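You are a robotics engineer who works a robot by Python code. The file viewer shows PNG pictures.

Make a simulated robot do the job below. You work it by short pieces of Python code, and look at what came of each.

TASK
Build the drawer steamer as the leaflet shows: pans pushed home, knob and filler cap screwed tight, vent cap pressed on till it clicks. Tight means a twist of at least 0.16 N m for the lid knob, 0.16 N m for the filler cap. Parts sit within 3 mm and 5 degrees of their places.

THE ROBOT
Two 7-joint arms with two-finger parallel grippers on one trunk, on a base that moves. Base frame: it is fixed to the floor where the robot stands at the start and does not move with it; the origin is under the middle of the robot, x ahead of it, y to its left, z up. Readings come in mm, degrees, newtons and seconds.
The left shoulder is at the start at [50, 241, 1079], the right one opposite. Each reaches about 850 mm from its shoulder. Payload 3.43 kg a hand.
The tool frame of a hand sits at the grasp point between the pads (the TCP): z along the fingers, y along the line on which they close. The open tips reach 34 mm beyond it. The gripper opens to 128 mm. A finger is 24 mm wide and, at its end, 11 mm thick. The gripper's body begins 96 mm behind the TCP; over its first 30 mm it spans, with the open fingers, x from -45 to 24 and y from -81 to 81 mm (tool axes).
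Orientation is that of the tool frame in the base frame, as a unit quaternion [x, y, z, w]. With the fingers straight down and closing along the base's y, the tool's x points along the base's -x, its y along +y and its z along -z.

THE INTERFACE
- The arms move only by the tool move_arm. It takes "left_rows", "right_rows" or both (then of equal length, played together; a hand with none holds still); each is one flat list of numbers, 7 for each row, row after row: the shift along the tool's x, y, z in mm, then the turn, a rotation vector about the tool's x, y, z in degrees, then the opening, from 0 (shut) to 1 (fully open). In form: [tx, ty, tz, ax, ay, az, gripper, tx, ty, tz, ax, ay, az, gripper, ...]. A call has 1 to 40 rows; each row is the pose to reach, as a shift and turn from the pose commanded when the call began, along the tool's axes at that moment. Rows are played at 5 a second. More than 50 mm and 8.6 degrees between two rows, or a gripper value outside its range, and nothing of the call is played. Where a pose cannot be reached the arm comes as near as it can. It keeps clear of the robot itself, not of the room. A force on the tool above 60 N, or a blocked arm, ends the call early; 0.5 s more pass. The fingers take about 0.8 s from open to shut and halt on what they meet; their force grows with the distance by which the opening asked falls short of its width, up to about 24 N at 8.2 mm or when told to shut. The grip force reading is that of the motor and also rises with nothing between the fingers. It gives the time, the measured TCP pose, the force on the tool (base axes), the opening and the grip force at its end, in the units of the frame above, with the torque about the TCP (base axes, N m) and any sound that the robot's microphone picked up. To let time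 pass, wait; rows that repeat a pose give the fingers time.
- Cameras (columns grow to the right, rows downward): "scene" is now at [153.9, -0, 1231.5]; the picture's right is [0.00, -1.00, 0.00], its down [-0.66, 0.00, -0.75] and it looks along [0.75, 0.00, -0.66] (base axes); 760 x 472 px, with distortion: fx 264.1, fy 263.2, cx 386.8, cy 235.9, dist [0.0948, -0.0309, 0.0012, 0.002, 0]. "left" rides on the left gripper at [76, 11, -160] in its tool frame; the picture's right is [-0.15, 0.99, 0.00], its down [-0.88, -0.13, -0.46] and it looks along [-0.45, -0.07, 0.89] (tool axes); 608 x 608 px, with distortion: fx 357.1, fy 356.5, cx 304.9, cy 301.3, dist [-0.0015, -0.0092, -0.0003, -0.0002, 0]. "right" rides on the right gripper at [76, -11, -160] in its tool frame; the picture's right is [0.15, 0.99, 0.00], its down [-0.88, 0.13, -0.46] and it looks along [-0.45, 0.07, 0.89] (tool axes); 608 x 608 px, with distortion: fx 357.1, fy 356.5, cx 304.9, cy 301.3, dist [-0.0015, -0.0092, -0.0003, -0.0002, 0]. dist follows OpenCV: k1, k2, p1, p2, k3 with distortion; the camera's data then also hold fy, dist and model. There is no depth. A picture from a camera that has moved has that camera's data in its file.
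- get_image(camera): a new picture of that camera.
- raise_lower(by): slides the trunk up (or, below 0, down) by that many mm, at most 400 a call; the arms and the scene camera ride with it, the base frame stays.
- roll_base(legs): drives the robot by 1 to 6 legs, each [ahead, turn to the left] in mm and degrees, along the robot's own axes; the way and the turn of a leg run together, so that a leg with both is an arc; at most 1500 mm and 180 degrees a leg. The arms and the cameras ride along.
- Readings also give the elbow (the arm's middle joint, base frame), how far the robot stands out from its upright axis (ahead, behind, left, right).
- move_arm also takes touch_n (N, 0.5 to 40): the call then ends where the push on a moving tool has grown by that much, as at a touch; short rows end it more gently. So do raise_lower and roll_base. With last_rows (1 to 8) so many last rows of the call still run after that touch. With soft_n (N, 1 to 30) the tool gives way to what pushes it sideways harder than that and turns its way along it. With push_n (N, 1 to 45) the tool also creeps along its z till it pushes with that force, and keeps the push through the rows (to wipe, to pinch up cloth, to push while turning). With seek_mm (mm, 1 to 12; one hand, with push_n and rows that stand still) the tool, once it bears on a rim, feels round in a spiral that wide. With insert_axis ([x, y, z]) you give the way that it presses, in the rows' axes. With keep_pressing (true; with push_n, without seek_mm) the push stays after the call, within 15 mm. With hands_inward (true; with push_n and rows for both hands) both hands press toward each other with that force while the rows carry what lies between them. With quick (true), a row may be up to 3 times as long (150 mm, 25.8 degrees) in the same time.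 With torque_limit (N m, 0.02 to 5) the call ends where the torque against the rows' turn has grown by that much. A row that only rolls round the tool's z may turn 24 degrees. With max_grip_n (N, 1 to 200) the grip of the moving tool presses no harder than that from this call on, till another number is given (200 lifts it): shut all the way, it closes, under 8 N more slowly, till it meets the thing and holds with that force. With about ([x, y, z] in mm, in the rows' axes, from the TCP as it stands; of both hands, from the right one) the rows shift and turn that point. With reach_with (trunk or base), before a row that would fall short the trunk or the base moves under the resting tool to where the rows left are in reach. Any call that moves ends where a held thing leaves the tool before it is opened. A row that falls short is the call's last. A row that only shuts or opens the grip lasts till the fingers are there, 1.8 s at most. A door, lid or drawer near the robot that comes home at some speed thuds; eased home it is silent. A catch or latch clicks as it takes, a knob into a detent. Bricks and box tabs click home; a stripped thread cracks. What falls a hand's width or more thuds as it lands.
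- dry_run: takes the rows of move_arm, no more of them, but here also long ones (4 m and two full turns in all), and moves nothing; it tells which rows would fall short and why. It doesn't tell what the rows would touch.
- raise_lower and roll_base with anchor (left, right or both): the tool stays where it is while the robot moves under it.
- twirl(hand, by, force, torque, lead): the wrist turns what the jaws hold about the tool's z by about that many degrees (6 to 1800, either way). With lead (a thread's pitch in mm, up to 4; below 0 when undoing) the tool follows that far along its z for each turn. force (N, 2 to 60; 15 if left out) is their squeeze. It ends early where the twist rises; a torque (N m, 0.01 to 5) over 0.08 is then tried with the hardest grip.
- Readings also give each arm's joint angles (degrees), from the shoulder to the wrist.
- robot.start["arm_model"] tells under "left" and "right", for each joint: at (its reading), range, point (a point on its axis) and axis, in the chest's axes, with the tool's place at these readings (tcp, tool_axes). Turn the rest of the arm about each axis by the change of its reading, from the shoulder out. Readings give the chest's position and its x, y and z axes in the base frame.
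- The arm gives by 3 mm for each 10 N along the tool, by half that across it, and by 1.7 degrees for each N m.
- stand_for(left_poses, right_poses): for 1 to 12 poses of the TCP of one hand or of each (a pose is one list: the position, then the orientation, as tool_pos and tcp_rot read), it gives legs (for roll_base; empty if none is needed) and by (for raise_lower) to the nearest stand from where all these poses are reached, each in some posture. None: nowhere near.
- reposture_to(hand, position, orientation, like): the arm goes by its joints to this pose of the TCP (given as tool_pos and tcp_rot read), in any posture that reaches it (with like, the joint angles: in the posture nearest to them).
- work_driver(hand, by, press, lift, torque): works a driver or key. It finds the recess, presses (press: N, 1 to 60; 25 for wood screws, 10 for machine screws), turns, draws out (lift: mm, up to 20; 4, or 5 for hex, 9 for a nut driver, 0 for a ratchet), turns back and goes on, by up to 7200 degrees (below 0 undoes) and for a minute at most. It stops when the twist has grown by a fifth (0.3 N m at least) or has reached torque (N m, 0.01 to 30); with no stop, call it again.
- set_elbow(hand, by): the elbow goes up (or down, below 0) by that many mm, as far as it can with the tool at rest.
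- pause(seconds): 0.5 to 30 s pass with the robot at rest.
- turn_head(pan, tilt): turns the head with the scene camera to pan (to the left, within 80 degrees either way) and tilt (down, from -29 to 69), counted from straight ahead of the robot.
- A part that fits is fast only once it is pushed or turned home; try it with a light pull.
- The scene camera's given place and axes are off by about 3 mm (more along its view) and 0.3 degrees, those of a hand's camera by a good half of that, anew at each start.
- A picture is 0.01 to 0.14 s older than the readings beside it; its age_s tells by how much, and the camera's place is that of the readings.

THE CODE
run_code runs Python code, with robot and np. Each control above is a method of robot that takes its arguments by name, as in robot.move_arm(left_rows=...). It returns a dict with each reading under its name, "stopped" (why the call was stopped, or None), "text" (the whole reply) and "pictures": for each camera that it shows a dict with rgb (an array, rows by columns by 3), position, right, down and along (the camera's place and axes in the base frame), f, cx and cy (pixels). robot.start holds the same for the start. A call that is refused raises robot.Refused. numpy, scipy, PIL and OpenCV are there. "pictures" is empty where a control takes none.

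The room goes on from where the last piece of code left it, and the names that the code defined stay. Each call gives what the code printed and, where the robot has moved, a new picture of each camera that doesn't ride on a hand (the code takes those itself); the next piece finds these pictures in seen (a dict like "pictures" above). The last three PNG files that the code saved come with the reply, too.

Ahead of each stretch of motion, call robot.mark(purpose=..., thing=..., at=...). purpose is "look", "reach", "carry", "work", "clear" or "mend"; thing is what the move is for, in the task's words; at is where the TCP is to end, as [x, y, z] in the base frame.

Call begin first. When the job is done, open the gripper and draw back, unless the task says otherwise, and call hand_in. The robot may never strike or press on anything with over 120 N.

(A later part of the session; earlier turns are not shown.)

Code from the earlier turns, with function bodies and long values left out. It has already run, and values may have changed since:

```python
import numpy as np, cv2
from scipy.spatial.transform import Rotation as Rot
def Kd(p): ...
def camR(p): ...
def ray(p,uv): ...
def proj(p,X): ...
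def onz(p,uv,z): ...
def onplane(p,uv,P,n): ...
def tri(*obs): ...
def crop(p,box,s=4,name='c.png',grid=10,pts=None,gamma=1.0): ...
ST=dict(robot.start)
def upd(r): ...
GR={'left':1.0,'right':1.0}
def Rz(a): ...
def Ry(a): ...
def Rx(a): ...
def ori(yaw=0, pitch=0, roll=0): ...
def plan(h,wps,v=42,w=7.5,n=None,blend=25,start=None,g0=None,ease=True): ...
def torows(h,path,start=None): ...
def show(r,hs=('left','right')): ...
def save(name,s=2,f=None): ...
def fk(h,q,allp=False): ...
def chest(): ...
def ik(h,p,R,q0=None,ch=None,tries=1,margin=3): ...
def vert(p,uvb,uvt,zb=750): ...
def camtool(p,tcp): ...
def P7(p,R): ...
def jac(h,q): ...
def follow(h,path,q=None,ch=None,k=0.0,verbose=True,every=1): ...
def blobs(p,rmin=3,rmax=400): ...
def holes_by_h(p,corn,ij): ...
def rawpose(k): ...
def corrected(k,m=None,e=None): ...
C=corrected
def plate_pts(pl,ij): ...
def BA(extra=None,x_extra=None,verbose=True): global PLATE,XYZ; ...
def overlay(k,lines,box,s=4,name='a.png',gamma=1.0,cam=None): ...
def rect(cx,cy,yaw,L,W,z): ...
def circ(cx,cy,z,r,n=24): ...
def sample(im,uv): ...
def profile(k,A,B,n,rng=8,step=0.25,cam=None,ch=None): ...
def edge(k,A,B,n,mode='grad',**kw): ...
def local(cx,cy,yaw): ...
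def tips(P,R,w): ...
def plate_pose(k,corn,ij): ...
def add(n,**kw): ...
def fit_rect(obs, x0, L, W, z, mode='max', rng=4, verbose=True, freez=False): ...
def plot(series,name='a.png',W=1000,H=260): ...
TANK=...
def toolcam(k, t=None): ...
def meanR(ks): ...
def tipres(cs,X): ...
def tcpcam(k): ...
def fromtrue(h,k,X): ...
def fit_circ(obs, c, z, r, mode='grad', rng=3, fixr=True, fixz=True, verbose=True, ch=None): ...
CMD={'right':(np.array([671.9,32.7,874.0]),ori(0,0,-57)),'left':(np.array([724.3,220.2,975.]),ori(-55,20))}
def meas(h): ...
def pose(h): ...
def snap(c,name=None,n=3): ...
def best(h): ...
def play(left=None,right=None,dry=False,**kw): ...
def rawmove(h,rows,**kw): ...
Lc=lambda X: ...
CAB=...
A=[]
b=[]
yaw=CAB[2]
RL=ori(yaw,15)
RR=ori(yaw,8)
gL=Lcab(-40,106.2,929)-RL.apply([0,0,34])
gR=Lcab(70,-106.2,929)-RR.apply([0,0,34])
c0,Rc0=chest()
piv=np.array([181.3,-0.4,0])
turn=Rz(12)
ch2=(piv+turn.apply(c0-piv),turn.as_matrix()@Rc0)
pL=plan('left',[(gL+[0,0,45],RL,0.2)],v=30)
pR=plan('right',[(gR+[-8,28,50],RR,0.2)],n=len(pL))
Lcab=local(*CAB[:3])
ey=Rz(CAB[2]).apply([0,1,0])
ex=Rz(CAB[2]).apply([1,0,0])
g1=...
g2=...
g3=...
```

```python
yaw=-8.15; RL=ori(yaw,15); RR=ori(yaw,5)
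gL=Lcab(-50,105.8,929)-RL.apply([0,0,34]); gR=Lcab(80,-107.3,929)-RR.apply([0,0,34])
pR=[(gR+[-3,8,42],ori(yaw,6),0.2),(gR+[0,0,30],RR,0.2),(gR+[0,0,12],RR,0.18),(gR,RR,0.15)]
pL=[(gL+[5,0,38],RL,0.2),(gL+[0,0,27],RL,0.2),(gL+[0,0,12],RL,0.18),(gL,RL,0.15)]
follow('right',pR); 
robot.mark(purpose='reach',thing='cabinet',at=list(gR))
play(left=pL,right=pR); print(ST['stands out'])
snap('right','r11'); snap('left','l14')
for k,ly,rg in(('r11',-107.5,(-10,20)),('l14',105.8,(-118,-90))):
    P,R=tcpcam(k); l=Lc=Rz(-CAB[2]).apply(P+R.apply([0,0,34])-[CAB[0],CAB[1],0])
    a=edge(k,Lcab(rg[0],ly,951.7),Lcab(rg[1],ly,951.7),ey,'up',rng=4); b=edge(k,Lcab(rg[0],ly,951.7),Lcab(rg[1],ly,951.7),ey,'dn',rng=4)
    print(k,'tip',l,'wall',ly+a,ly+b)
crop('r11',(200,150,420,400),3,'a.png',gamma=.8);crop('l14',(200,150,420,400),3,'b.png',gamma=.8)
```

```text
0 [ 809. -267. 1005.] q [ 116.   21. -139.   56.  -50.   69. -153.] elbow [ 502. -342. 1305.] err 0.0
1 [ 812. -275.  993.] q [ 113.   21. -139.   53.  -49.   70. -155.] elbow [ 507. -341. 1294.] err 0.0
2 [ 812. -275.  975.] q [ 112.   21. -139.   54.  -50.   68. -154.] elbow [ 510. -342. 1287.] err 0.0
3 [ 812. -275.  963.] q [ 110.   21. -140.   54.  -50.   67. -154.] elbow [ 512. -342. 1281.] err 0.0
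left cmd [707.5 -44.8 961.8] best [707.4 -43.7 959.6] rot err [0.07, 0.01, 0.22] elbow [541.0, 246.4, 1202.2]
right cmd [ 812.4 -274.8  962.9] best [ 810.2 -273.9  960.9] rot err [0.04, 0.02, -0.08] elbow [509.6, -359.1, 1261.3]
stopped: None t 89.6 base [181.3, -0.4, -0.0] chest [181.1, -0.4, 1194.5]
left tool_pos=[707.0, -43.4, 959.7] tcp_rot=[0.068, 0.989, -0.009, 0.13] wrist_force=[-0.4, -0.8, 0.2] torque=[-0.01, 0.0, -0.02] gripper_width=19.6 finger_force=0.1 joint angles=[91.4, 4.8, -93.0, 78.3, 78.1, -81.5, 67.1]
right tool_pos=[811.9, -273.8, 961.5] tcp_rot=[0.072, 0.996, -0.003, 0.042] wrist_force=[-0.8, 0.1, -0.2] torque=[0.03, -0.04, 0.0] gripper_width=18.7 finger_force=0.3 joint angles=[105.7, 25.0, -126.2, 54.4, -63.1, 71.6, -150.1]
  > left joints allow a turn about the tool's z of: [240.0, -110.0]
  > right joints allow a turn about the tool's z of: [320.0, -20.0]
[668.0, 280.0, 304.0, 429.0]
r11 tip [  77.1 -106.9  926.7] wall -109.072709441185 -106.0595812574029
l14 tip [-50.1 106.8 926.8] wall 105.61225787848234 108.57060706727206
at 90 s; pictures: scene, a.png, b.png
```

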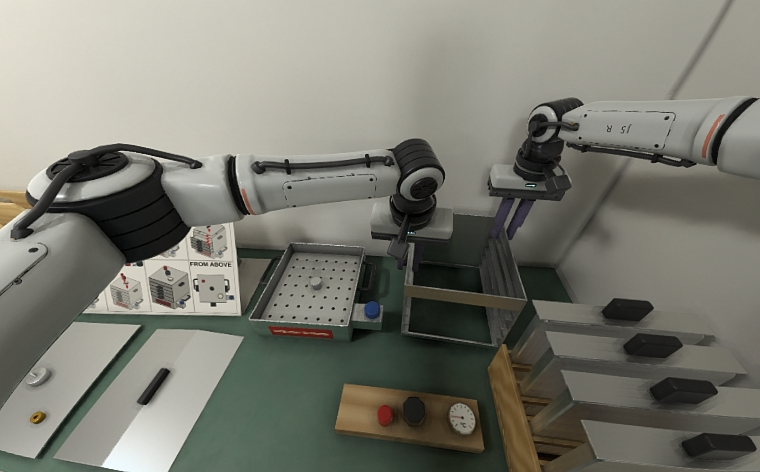

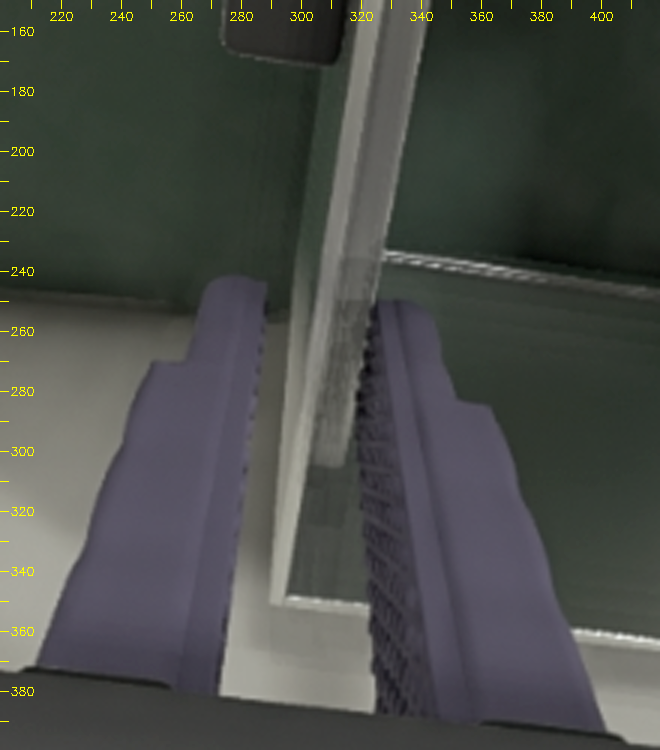

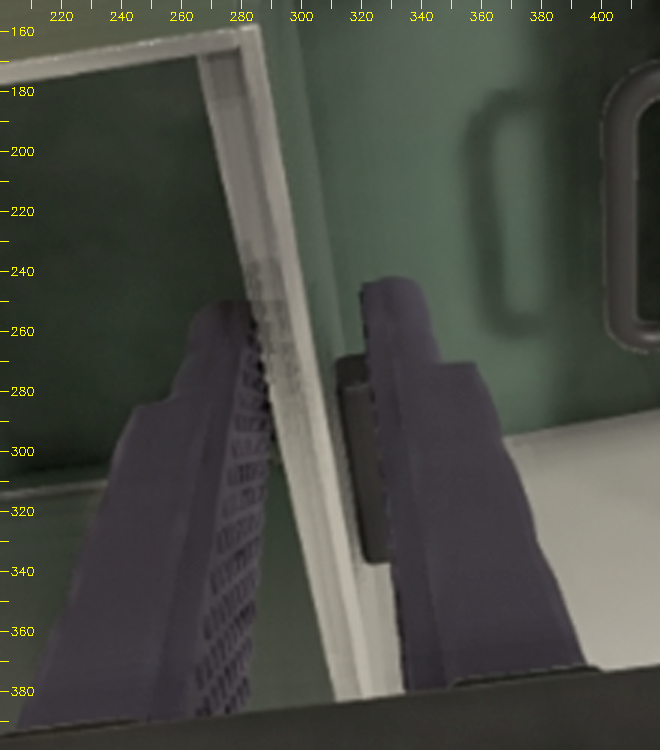

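```python
(PL,RL),(PR,RR)=pose('left'),pose('right')
play(left=[(PL,RL,0.0)],right=[(PR,RR,0.0)]); print(ST['stands out'])
assert ST['left_finger_force']>15 and ST['right_finger_force']>15
ds=[(0,0,4),(0,2,12),(0,8,25),(-2,15,42),(-6,25,62),(-11,38,80),(-14,47,91),(-15,50,95)]
robot.mark(purpose='carry',thing='cabinet',at=list(PR+ds[-1]))
play(left=[(PL+d,RL,0.0) for d in ds],right=[(PR+d,RR,0.0) for d in ds]); print(ST['stands out'])
```

```text
left cmd [707.5 -44.8 961.8] best [706.5 -44.5 959.9] rot err [0.05, -0.01, 0.11] elbow [541.0, 246.4, 1202.2]
right cmd [ 812.4 -274.8  962.9] best [ 810.2 -274.3  961. ] rot err [0.01, -0.04, 0.09] elbow [510.2, -360.2, 1258.9]
stopped: None t 90.4 base [181.3, -0.4, -0.0] chest [181.1, -0.4, 1194.5]
left tool_pos=[707.0, -43.4, 959.9] tcp_rot=[0.069, 0.989, -0.009, 0.13] wrist_force=[0.3, 0.8, 0.9] torque=[-0.07, 0.01, -0.06] gripper_width=2.7 finger_force=24.2 joint angles=[91.4, 4.9, -93.0, 78.4, 78.2, -81.5, 67.0]
right tool_pos=[811.9, -274.2, 961.6] tcp_rot=[0.07, 0.997, -0.003, 0.043] wrist_force=[-1.2, -1.7, 0.0] torque=[0.01, 0.0, 0.07] gripper_width=2.8 finger_force=23.7 joint angles=[105.8, 25.0, -126.2, 54.4, -63.1, 71.6, -150.3]
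  > left joints allow a turn about the tool's z of: [240.0, -110.0]
  > right joints allow a turn about the tool's z of: [320.0, -20.0]
[668.0, 280.0, 305.0, 429.0]
left cmd [ 692.5    5.2 1056.8] best [ 692.8    5.7 1055.5] rot err [0.31, 0.24, 0.06] elbow [534.2, 295.0, 1248.4]
right cmd [ 797.4 -224.8 1057.9] best [ 797.2 -224.3 1055.6] rot err [0.15, 0.25, 0.09] elbow [502.1, -349.4, 1298.2]
stopped: None t 92.5 base [181.3, -0.4, -0.0] chest [181.7, 0.4, 1193.7]
left tool_pos=[692.3, 6.8, 1055.8] tcp_rot=[0.07, 0.989, -0.008, 0.128] wrist_force=[-0.6, 4.3, -4.4] torque=[0.03, 0.04, -0.07] gripper_width=2.7 finger_force=24.1 joint angles=[100.2, 14.0, -86.6, 87.2, 86.1, -90.4, 65.5]
right tool_pos=[797.4, -224.4, 1056.4] tcp_rot=[0.07, 0.997, -0.002, 0.041] wrist_force=[1.0, -2.2, -3.9] torque=[0.11, 0.09, 0.12] gripper_width=2.8 finger_force=24.2 joint angles=[112.5, 22.9, -116.9, 56.8, -65.9, 83.5, -143.5]
  > left joints allow a turn about the tool's z of: [230.0, -110.0]
  > right joints allow a turn about the tool's z of: [320.0, -30.0]
[655.0, 280.0, 354.0, 418.0]
at 92 s; pictures: scene
```

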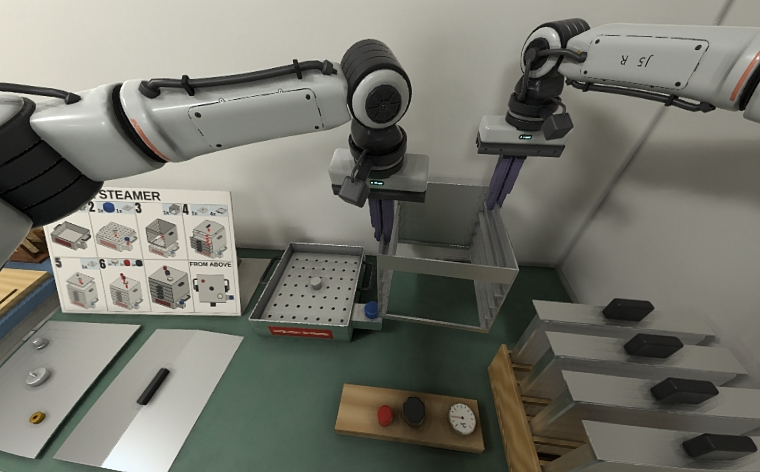

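```python
def drive(legs,**kw):
    c0,R0=chest(); r=upd(robot.roll_base(legs=legs,**kw)); c1,R1=chest(); show(r)
    D=Rot.from_matrix(R1@R0.T); D=Rz(D.as_euler('xyz',degrees=True)[2])
    for h in CMD:
        B=best(h); P=c1+D.apply(CMD[h][0]-c0); print(h,'moved cmd',P,'best',B[0],(B[1]*(D*CMD[h][1]).inv()).as_rotvec(degrees=True).round(2).tolist()); CMD[h]=(P,D*CMD[h][1])
    print(ST['stands out']); return r
robot.mark(purpose='carry',thing='cabinet',at=[834,-57,1057])
drive([[0,15]])
snap('scene','s7',6); snap('left','l15'); snap('right','r12'); save('l15',1.6); save('r12',1.6)
```

```text
stopped: None t 93.8 base [181.7, 1.7, 14.9] chest [182.9, -1.6, 1193.6]
left tool_pos=[675.2, 137.4, 1055.3] tcp_rot=[-0.06, 0.99, 0.011, 0.127] wrist_force=[-2.5, 1.8, -5.3] torque=[0.05, 0.1, -0.09] gripper_width=2.7 finger_force=23.5 joint angles=[100.2, 13.8, -86.6, 87.0, 86.1, -90.5, 65.3]
right tool_pos=[834.2, -57.2, 1055.4] tcp_rot=[-0.06, 0.997, 0.005, 0.04] wrist_force=[2.6, -2.3, -3.3] torque=[0.17, 0.12, 0.09] gripper_width=2.8 finger_force=24.0 joint angles=[112.4, 23.0, -116.9, 56.8, -65.9, 83.4, -143.5]
right moved cmd [ 836.   -58.4 1057.8] best [ 833.5  -56.3 1054.7] [0.23, 0.35, -0.08]
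left moved cmd [ 674.8  136.2 1056.7] best [ 674.6  137.8 1055. ] [0.36, 0.41, 0.03]
[655.0, 280.0, 352.0, 419.0]
at 94 s; pictures: scene, l15.png, r12.png
```

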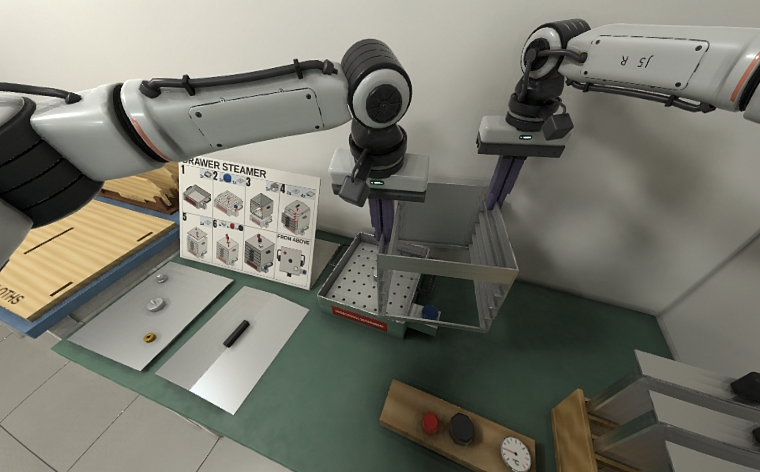

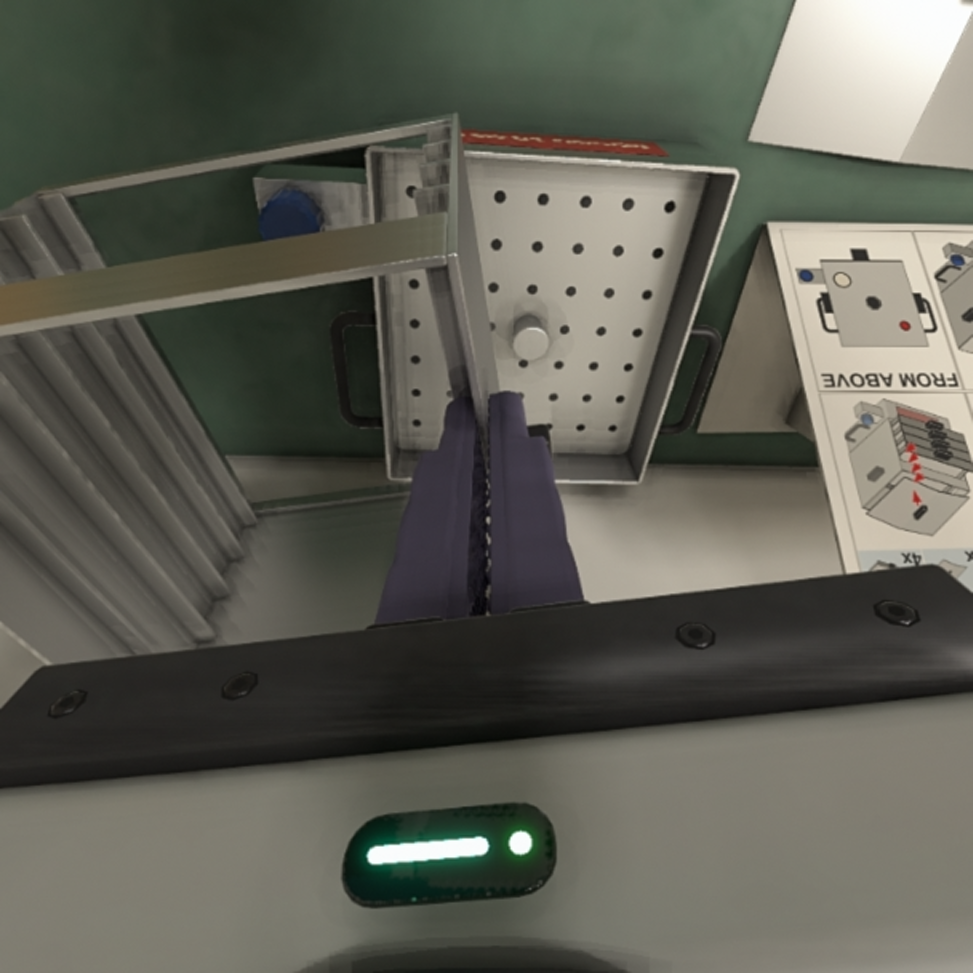

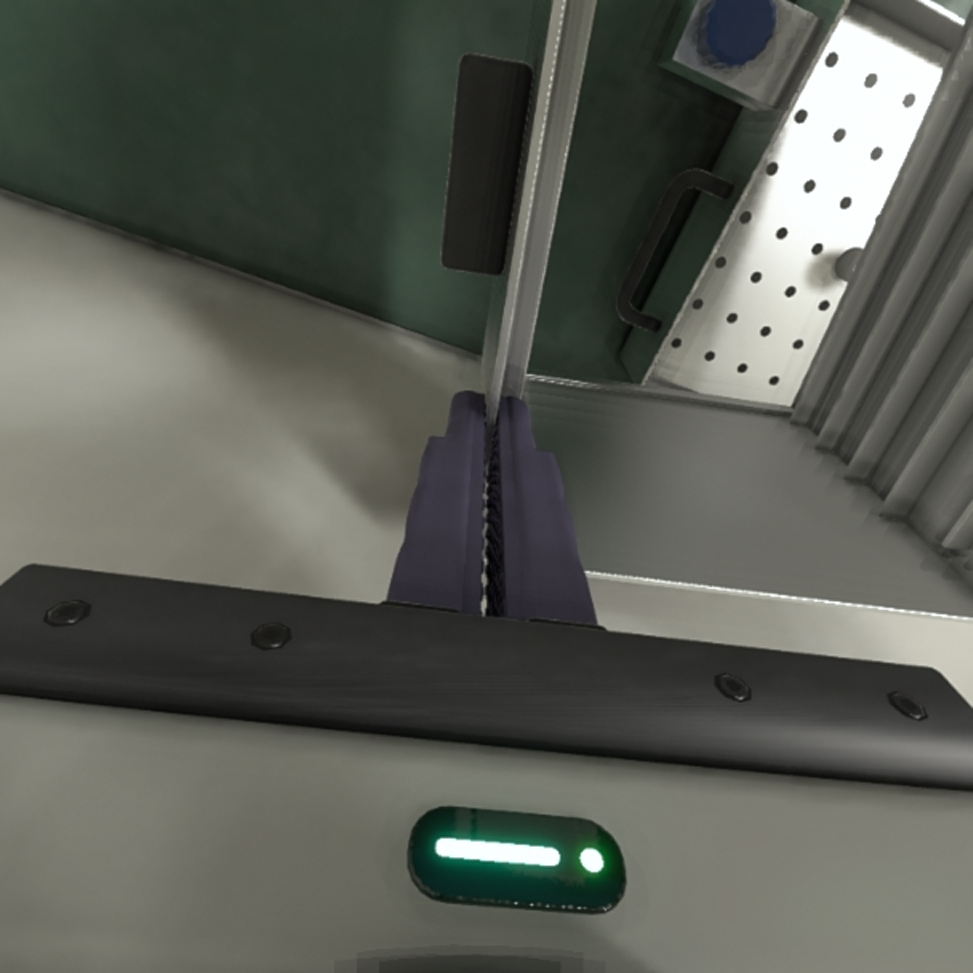

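```python
L0=np.array([706.7,-44.2,959.9]);R0=np.array([810.5,-274.2,961.1]);C0=np.array([751.0,-158.7,951.7]);Y0=-8.15
def cabnow():
    Ln,Rn=best('left')[0],best('right')[0]
    a=np.degrees(np.arctan2(*(Ln-Rn)[1::-1])-np.arctan2(*(L0-R0)[1::-1]))
    return (Ln+Rn)/2+Rz(a).apply(C0-(L0+R0)/2),Y0+a
def both(c,steps):
    # steps: list of (shift, rotation) of the held body about its point c
    return [[(c+d+R.apply(CMD[h][0]-c),R*CMD[h][1],0.0) for d,R in steps] for h in('left','right')]
c,y=cabnow(); print(c,y)
d=np.array([TANK[0],TANK[1]-0.3,1031])-c; dy=TANK[2]-y
N=12; u=(1-np.cos(np.pi*np.arange(1,N+1)/N))/2
steps=[(np.r_[d[:2]*t,d[2]*np.clip((t-0.7)/0.3,0,1)**1.5],Rz(dy*t)) for t in u]
pL,pR=both(c,steps)
follow('right',pR,every=11); follow('left',pL,every=11); play(left=pL,right=pR,dry=True)
robot.mark(purpose='carry',thing='cabinet',at=list(pR[-1][0]))
play(left=pL,right=pR); print(cabnow())
snap('scene','s8',6); snap('left','l16'); snap('right','r13'); crop('l16',(0,0,608,400),2.5,'a.png',grid=20,gamma=.8); crop('r13',(0,0,608,400),2.5,'b.png',grid=20,gamma=.8)
```

```text
[ 746.6   39.2 1046.1] 6.865494532832297
0 [ 836.  -56. 1058.] q [ 113.   23. -117.   57.  -66.   83. -143.] elbow [ 585. -251. 1297.] err 0.0
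11 [ 829.   65. 1043.] q [ 106.    0. -116.   33.  -64.   87. -132.] elbow [ 580. -128. 1269.] err 0.0
0 [ 675.  139. 1057.] q [100.  14. -86.  87.  86. -90.  65.] elbow [ 445.  377. 1248.] err 0.0
11 [ 710.  288. 1042.] q [ 96.  31. -86.  81.  87. -85.  31.] elbow [ 398.  452. 1226.] err 0.0
12 rows: every row is in reach
left cmd [ 710.2  288.  1041.7] best [ 708.9  290.8 1040.8] rot err [0.2, -0.08, 0.13] elbow [394.7, 453.6, 1224.9]
right cmd [ 829.3   65.1 1042.7] best [ 828.3   68.8 1041.1] rot err [0.1, 0.05, 0.15] elbow [580.7, -126.6, 1266.2]
stopped: None t 96.8 base [181.7, 1.8, 14.9] chest [182.3, 0.6, 1194.8]
left tool_pos=[709.4, 291.3, 1041.2] tcp_rot=[0.039, 0.991, -0.004, 0.131] wrist_force=[-1.6, 1.9, -4.6] torque=[0.03, 0.03, -0.07] gripper_width=2.7 finger_force=24.1 joint angles=[95.8, 31.0, -85.3, 81.7, 85.8, -85.4, 31.5]
right tool_pos=[828.1, 68.9, 1040.7] tcp_rot=[0.039, 0.998, -0.001, 0.043] wrist_force=[2.8, -2.8, -3.2] torque=[0.1, 0.17, -0.02] gripper_width=2.8 finger_force=23.5 joint angles=[105.1, 0.4, -114.9, 32.9, -64.8, 86.6, -131.3]
  > left joints allow a turn about the tool's z of: [200.0, -140.0]
  > right joints allow a turn about the tool's z of: [310.0, -40.0]
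(array([ 761. ,  179.8, 1032.1]), np.float64(-4.1524485679986505))
at 97 s; pictures: scene, a.png, b.png
```

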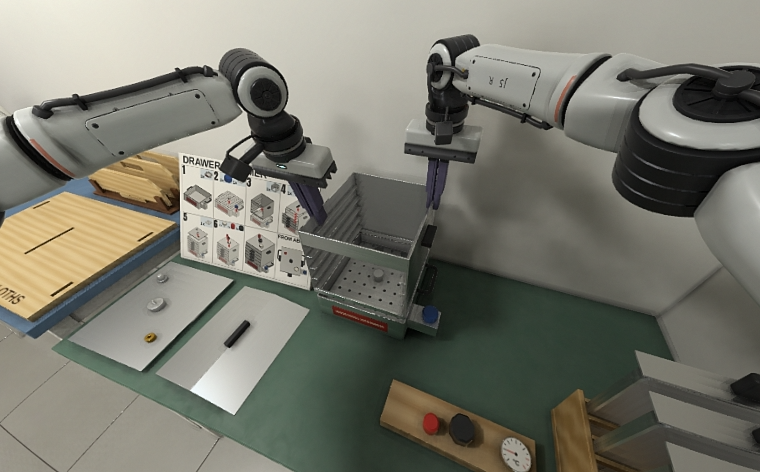

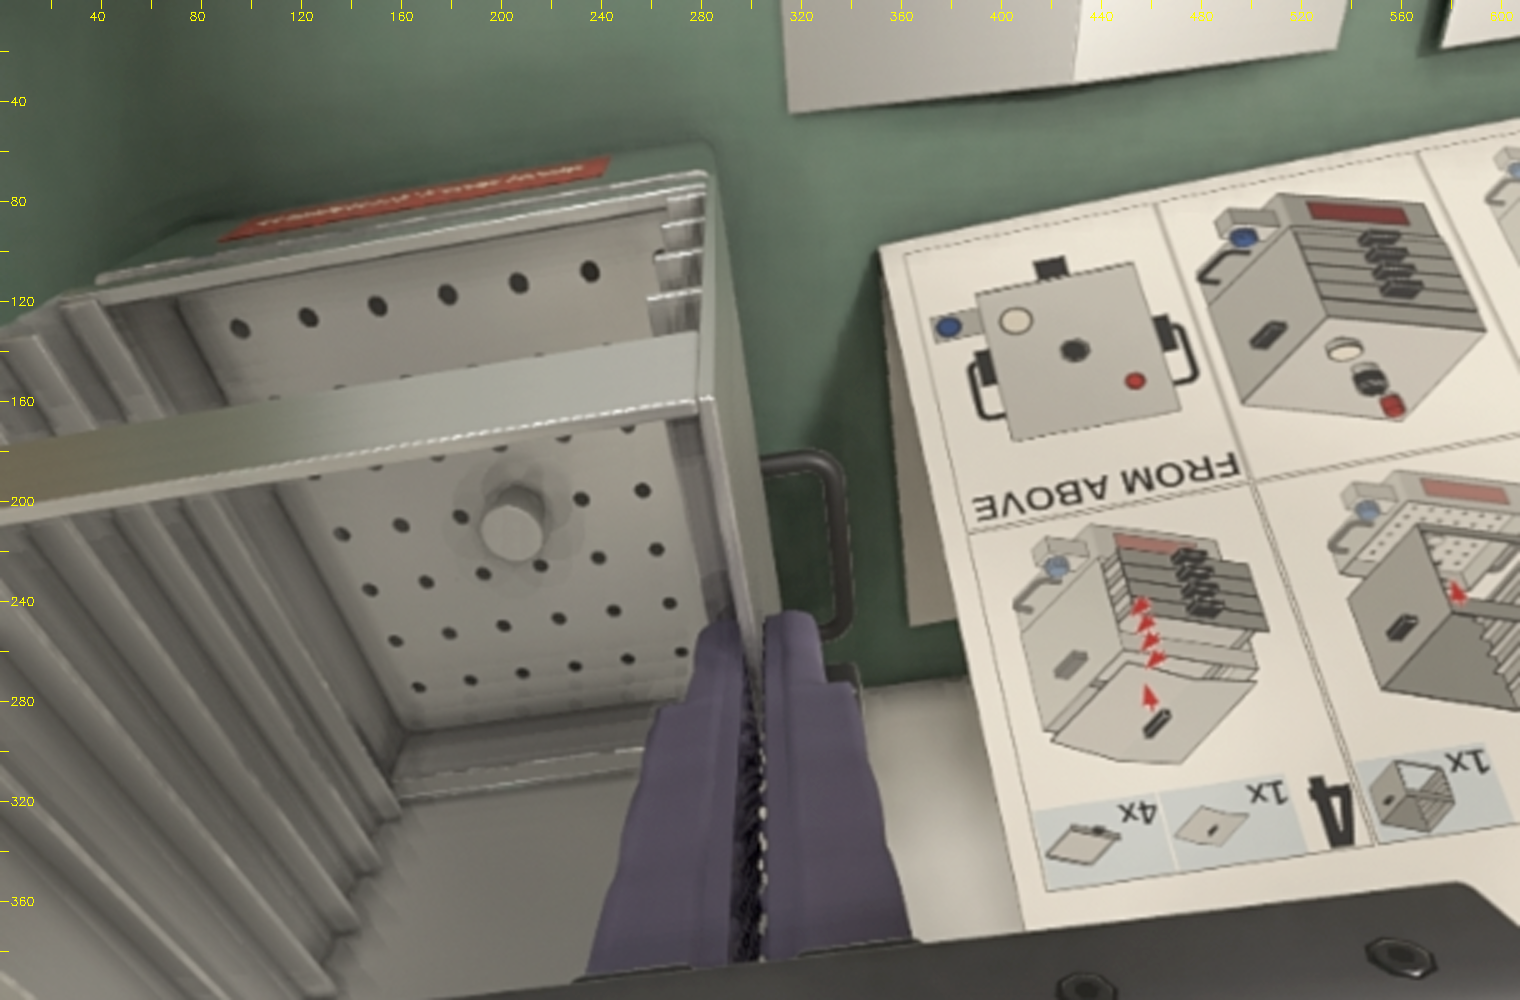

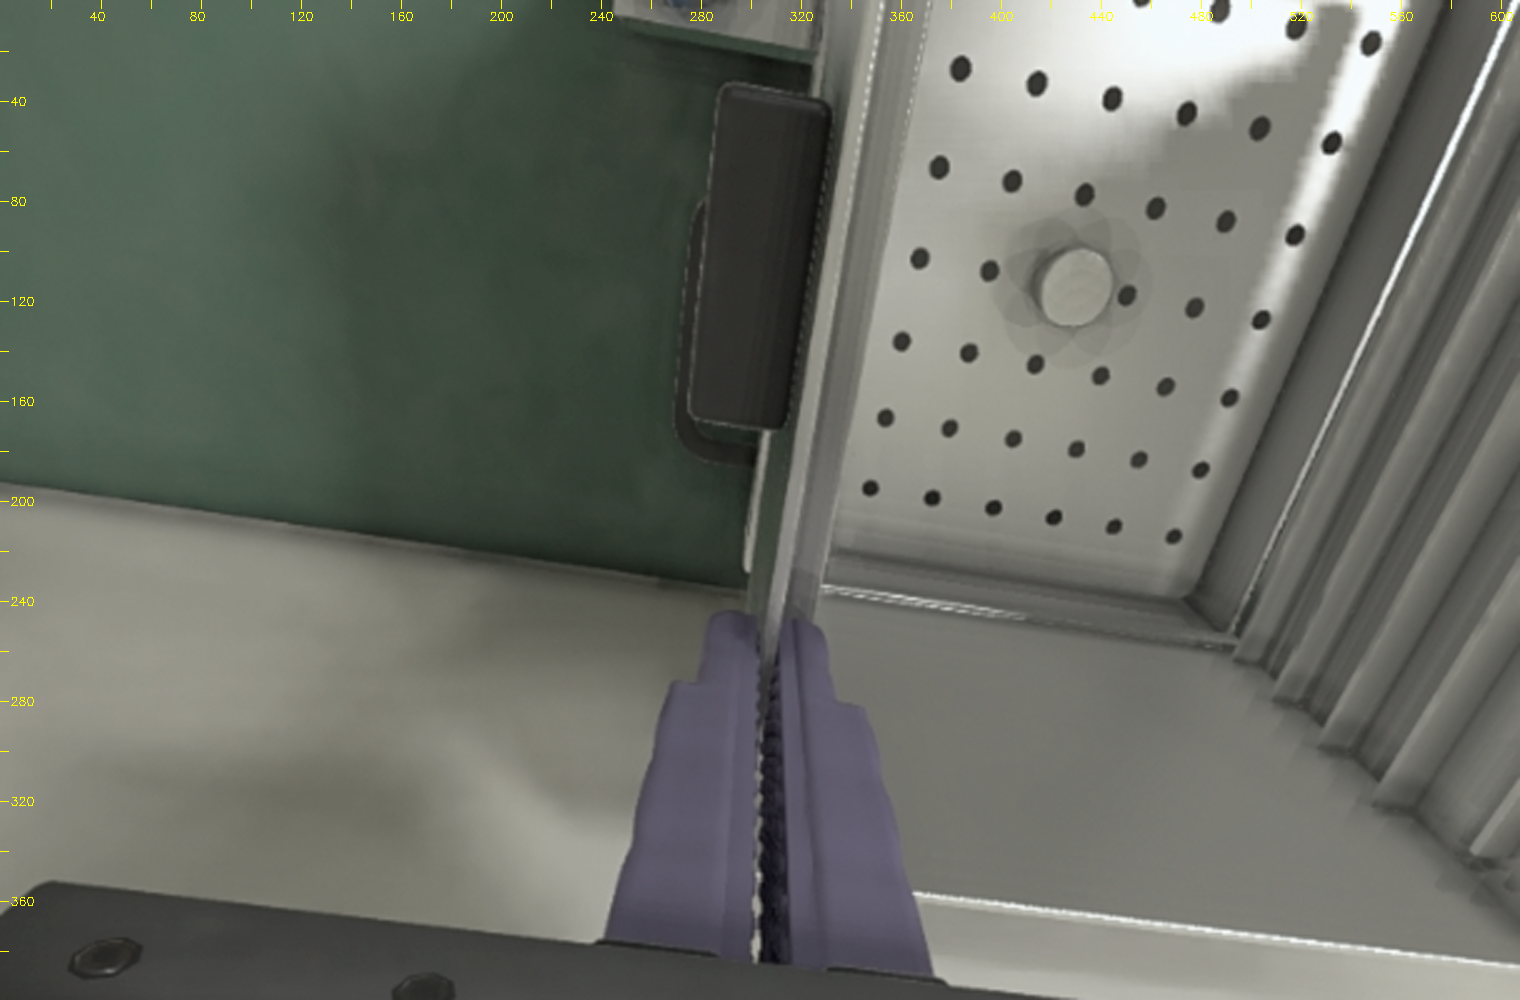

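```python
Lt=local(*TANK[:3]); ex=Rz(TANK[2]).apply([1,0,0]); ey=Rz(TANK[2]).apply([0,1,0])
Tl=lambda X:Rz(-TANK[2]).apply(np.array(X)-[TANK[0],TANK[1],0])
def prof(k,axis,val,z,spans,rng=8):
    out=[]
    for a,b in spans:
        o,v=profile(k,*( (Lt(val,a,z),Lt(val,b,z),ex) if axis=='x' else (Lt(a,val,z),Lt(b,val,z),ey)),rng=rng); out.append((o+val,v))
    return out
plot([prof('l16','x',-122,830,[(-95,-70),(-10,15),(70,95)],10),prof('l16','x',-122,859,[(-85,-65),(-10,15),(65,85)],10),prof('r13','y',-107,830,[(75,90),(95,112)]),prof('l16','x',-122,1032,[(20,40),(70,95)],10)],'c.png')
crop('l16',(230,40,320,130),11,'a.png',gamma=.8); crop('l16',(0,80,100,160),11,'b.png',gamma=.8)
```

```text
at 97 s; pictures: c.png, a.png, b.png
```

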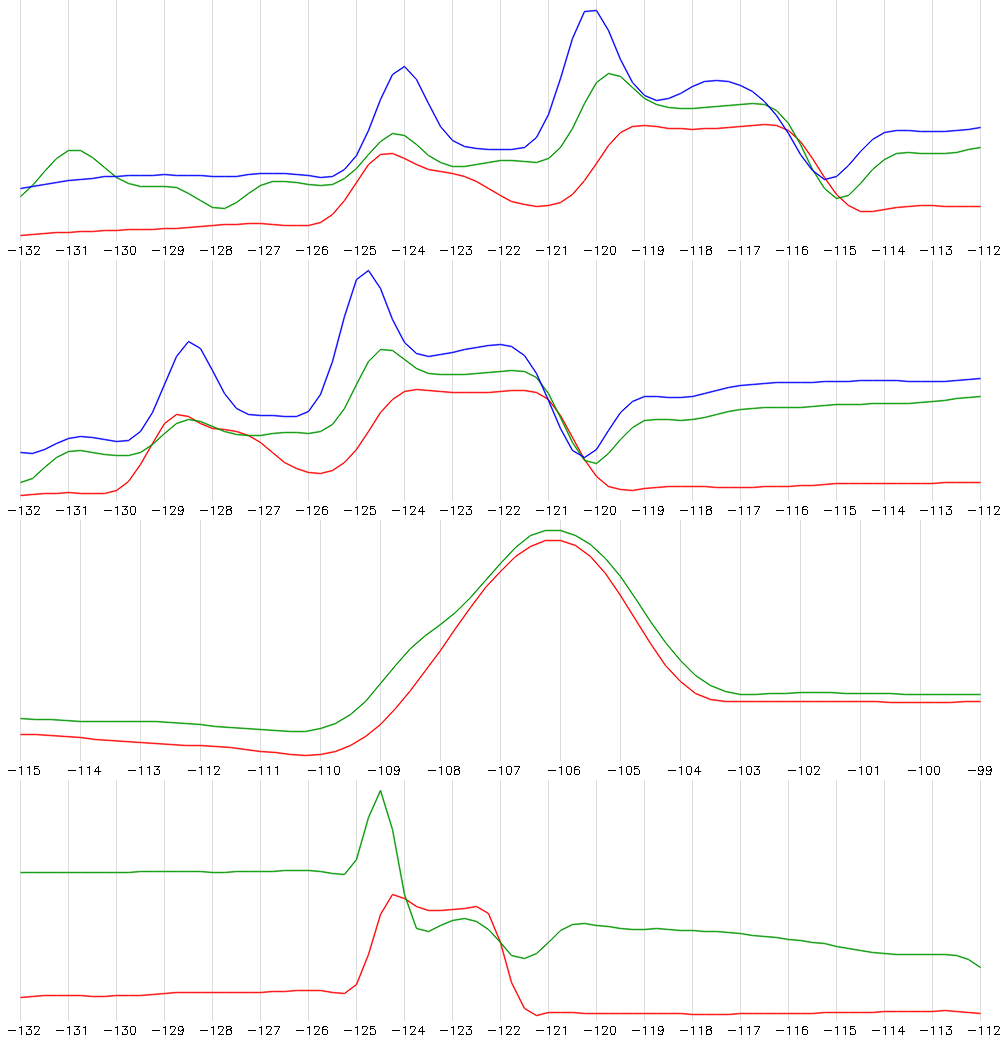

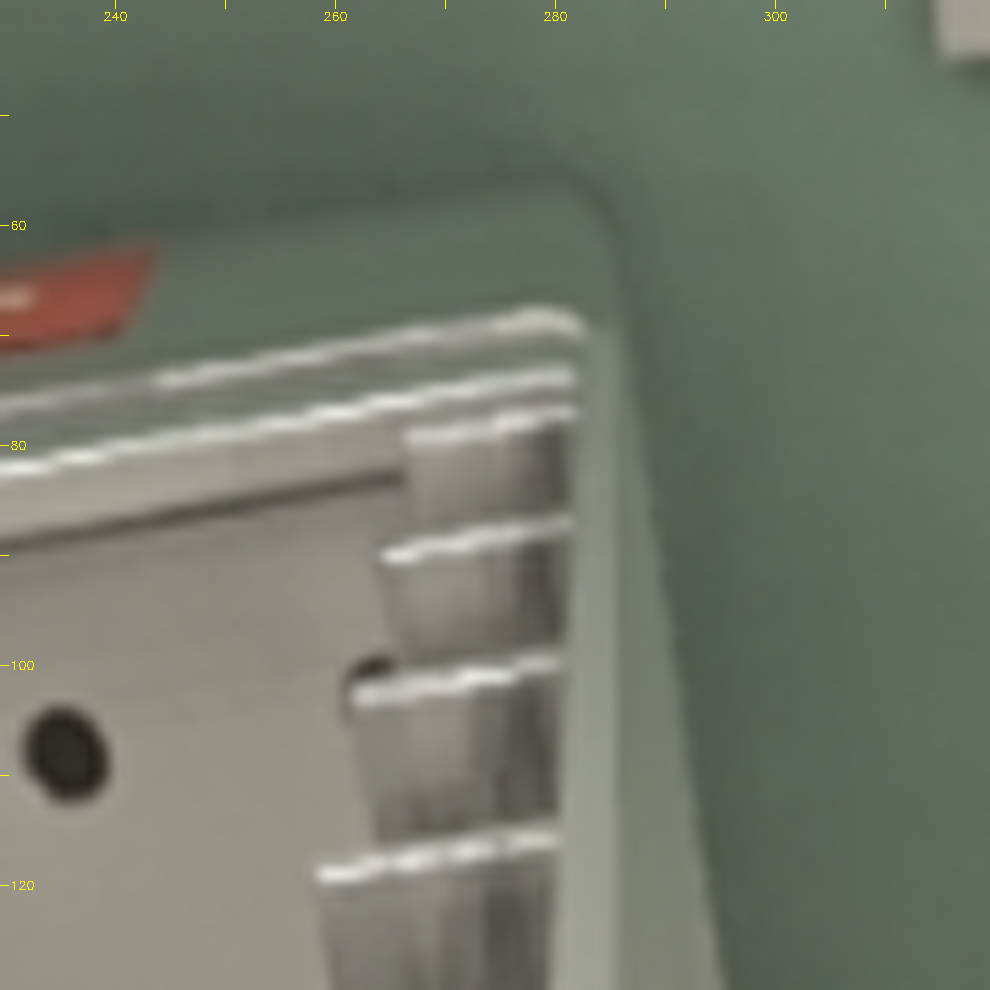

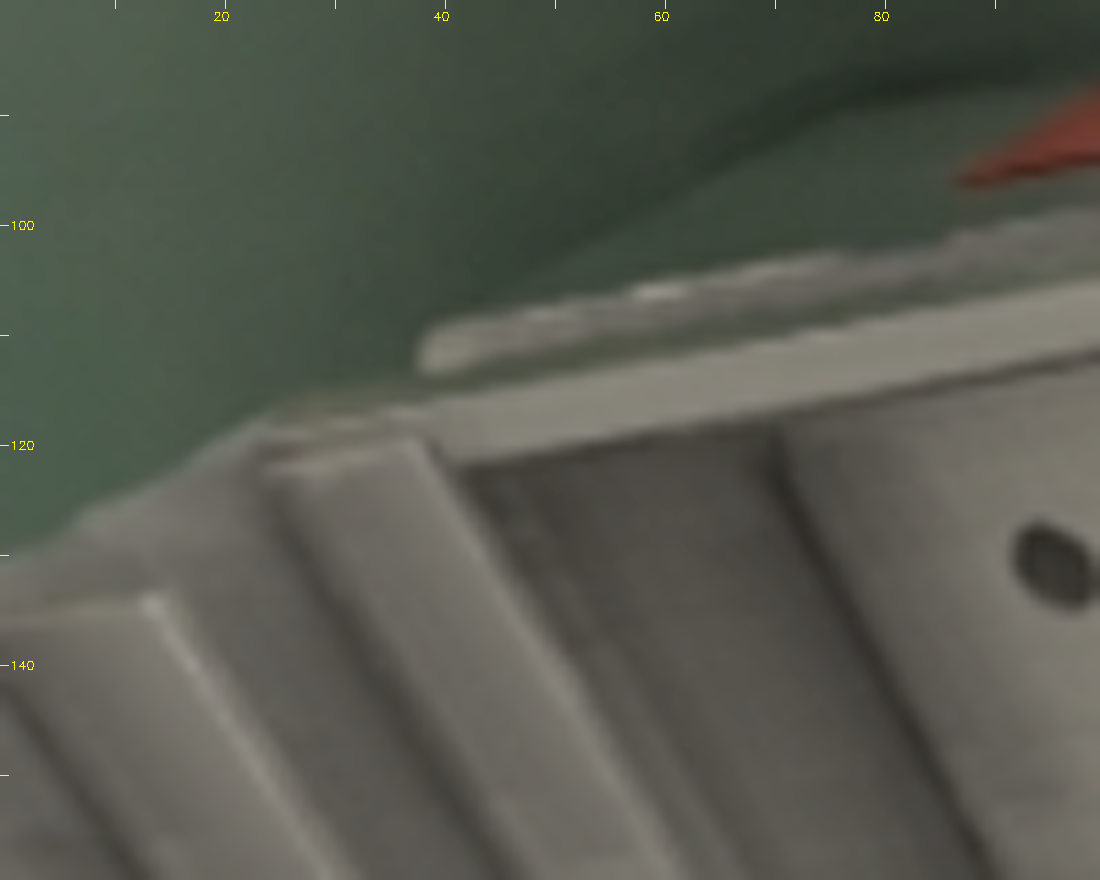

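```python
p=C('l16')
print('sill L',Tl(onz(p,(281.8,73.6),859)),'sill R',Tl(onz(p,(23.7,119.2),859)),'tank FR',Tl(onz(p,(37.3,112.5),830)),'tank FL',Tl(onz(p,(283,70),830)))
print('cam',Tl(p['position']),Tl(C('r13')['position']))
plot([prof('l16','y',107,1032,[(-118,-100),(-95,-75)]),prof('l16','y',107,848,[(-118,-100),(-80,-40),(20,40)]),prof('r13','y',-107,1032,[(-30,-10),(20,40)]),prof('r13','y',-107,848,[(75,90),(95,112)])],'c.png')
crop('r13',(270,150,350,260),9,'a.png',gamma=.8)
snap('scene','s8',10); crop('s8',(295,270,445,345),10,'b.png',gamma=.8)
```

```text
sill L [-124.7  105.9  859. ] sill R [-124.4 -103.   859. ] tank FR [-122.7 -108.4  830. ] tank FL [-122.3  106.3  830. ]
cam [-176.5  117.1 1175.4] [ -12.7 -115.4 1193.5]
at 97 s; pictures: c.png, a.png, b.png
```

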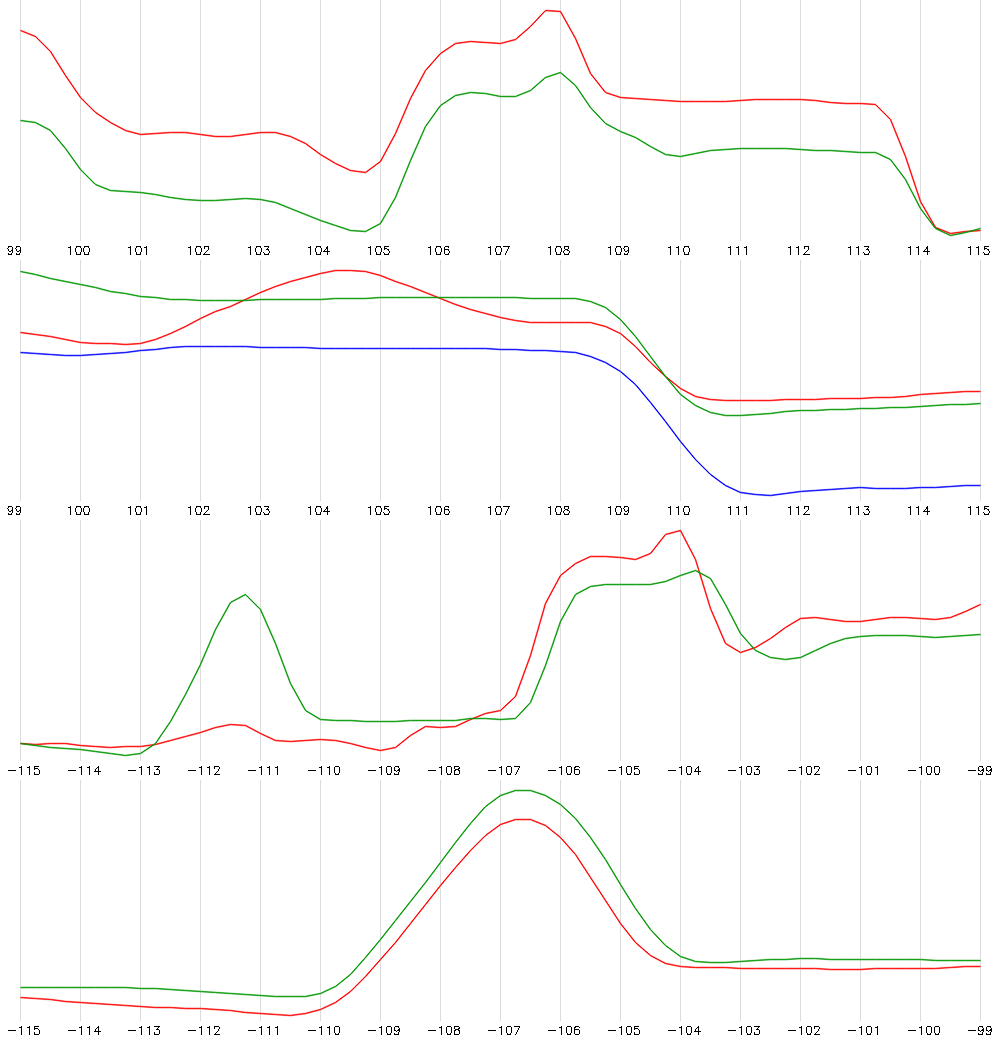

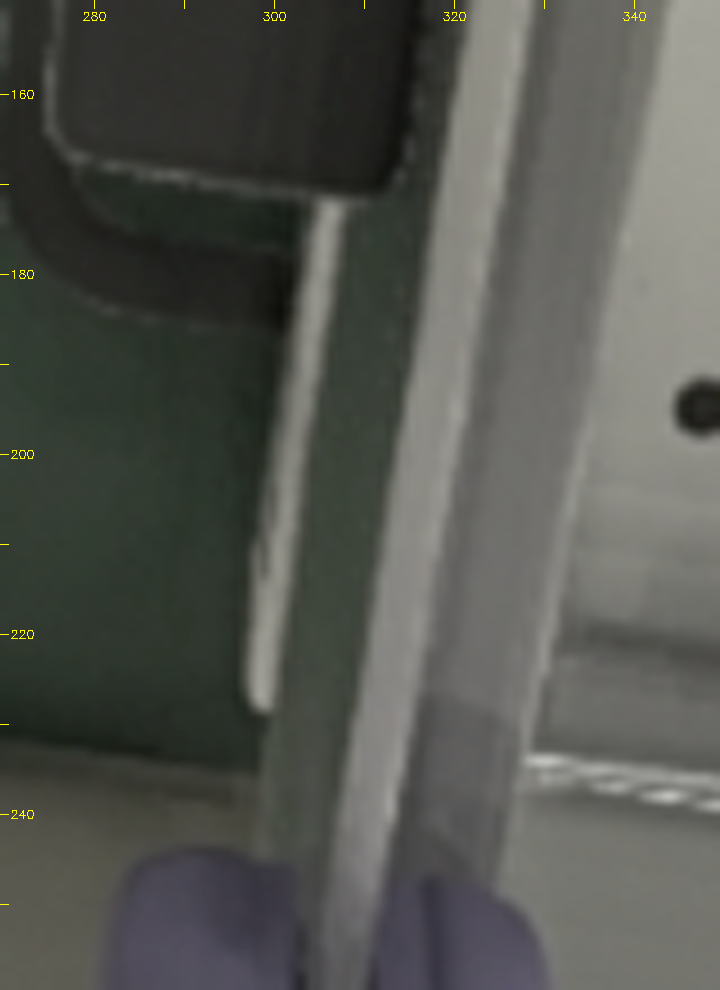

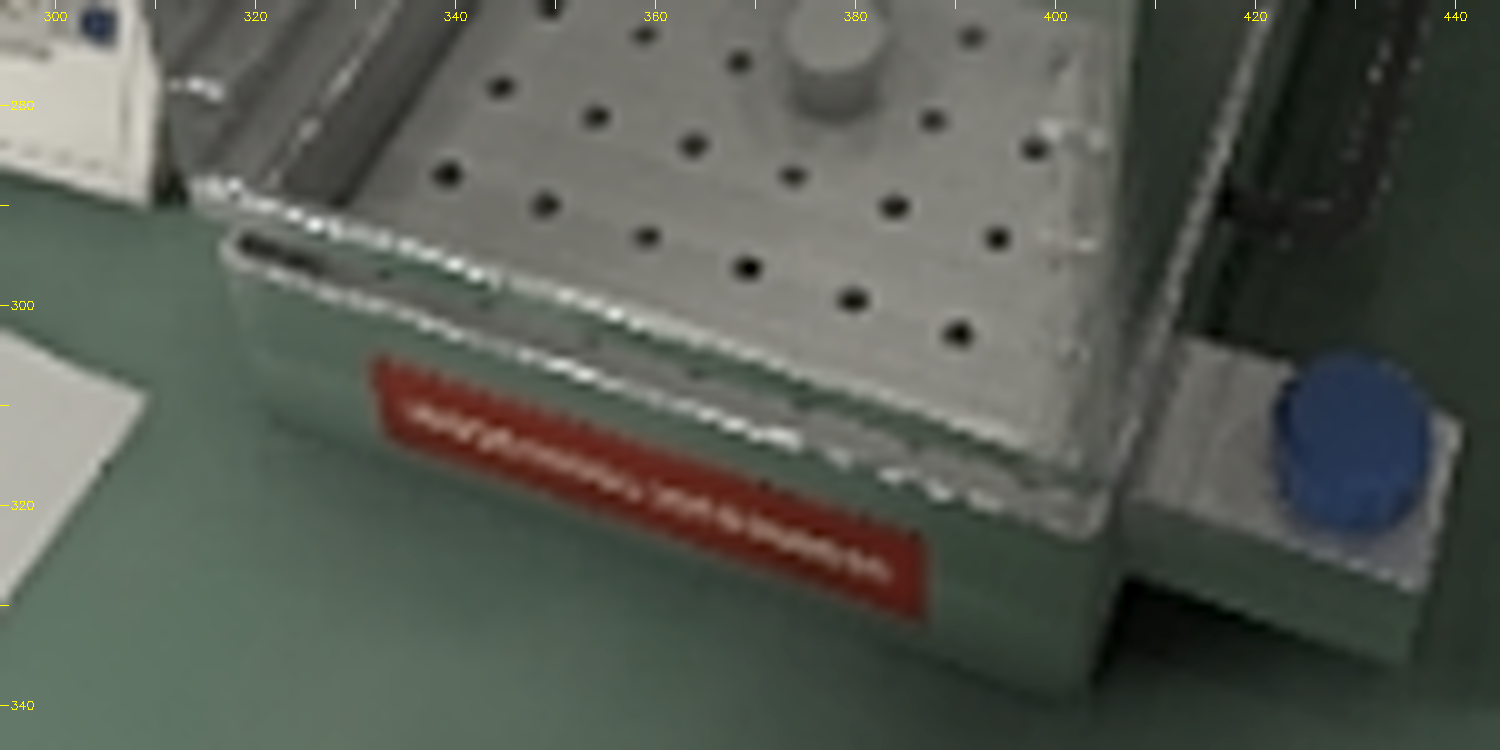

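```python
c,y=cabnow(); d=Rz(TANK[2]).apply([0.2,-2.4,0])
steps=[(d*f+[0,0,-z],Rz(-0.35*f)) for f,z in((.6,1),(1,3),(1,5),(1,7.5),(1,10),(1,12.5),(1,15),(1,17.5),(1,20),(1,22.5),(1,25))]
pL,pR=both(c,steps)
robot.mark(purpose='carry',thing='cabinet',at=list(pR[-3][0]))
play(left=pL,right=pR,touch_n=5); print(cabnow())
snap('scene','s9',8); snap('left','l17'); snap('right','r14')
crop('s9',(295,270,445,345),10,'b.png',gamma=.8); crop('l17',(0,40,340,200),4.5,'a.png',gamma=.8)
```

```text
left cmd [ 710.9  285.9 1031.2] best [ 709.4  289.  1031.2] rot err [0.3, -0.05, 0.35] elbow [398.4, 454.7, 1219.2]
right cmd [ 828.6   62.3 1031.1] best [ 827.4   65.4 1031.1] rot err [0.29, 0.15, 0.35] elbow [579.9, -133.1, 1266.0]
stopped: stopped in row 7 (right hand): the force on the tool changed by as much as was asked; the commanded pose now lies on the row's line, as far along as the tool got t 98.7 base [181.7, 1.8, 14.9] chest [182.4, 0.5, 1194.8]
left tool_pos=[709.5, 289.2, 1031.3] tcp_rot=[0.04, 0.991, -0.003, 0.131] wrist_force=[-0.1, 0.0, -3.6] torque=[0.0, -0.09, -0.05] gripper_width=2.7 finger_force=23.9 joint angles=[94.9, 30.9, -85.6, 82.1, 85.0, -84.8, 31.9]
right tool_pos=[826.8, 65.7, 1031.1] tcp_rot=[0.04, 0.998, 0.001, 0.042] wrist_force=[1.8, -0.9, -4.5] torque=[0.02, -0.07, 0.07] gripper_width=2.8 finger_force=23.6 joint angles=[104.8, 1.9, -115.0, 35.7, -65.2, 85.1, -130.0]
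  > left joints allow a turn about the tool's z of: [200.0, -140.0]
  > right joints allow a turn about the tool's z of: [300.0, -40.0]
  > stopped in row 7 (right hand): the force on the tool changed by as much as was asked; the commanded pose now lies on the row's line, as far along as the tool got
(array([ 760.8,  177.2, 1022.3]), np.float64(-4.6272582983077735))
at 99 s; pictures: scene, b.png, a.png
```

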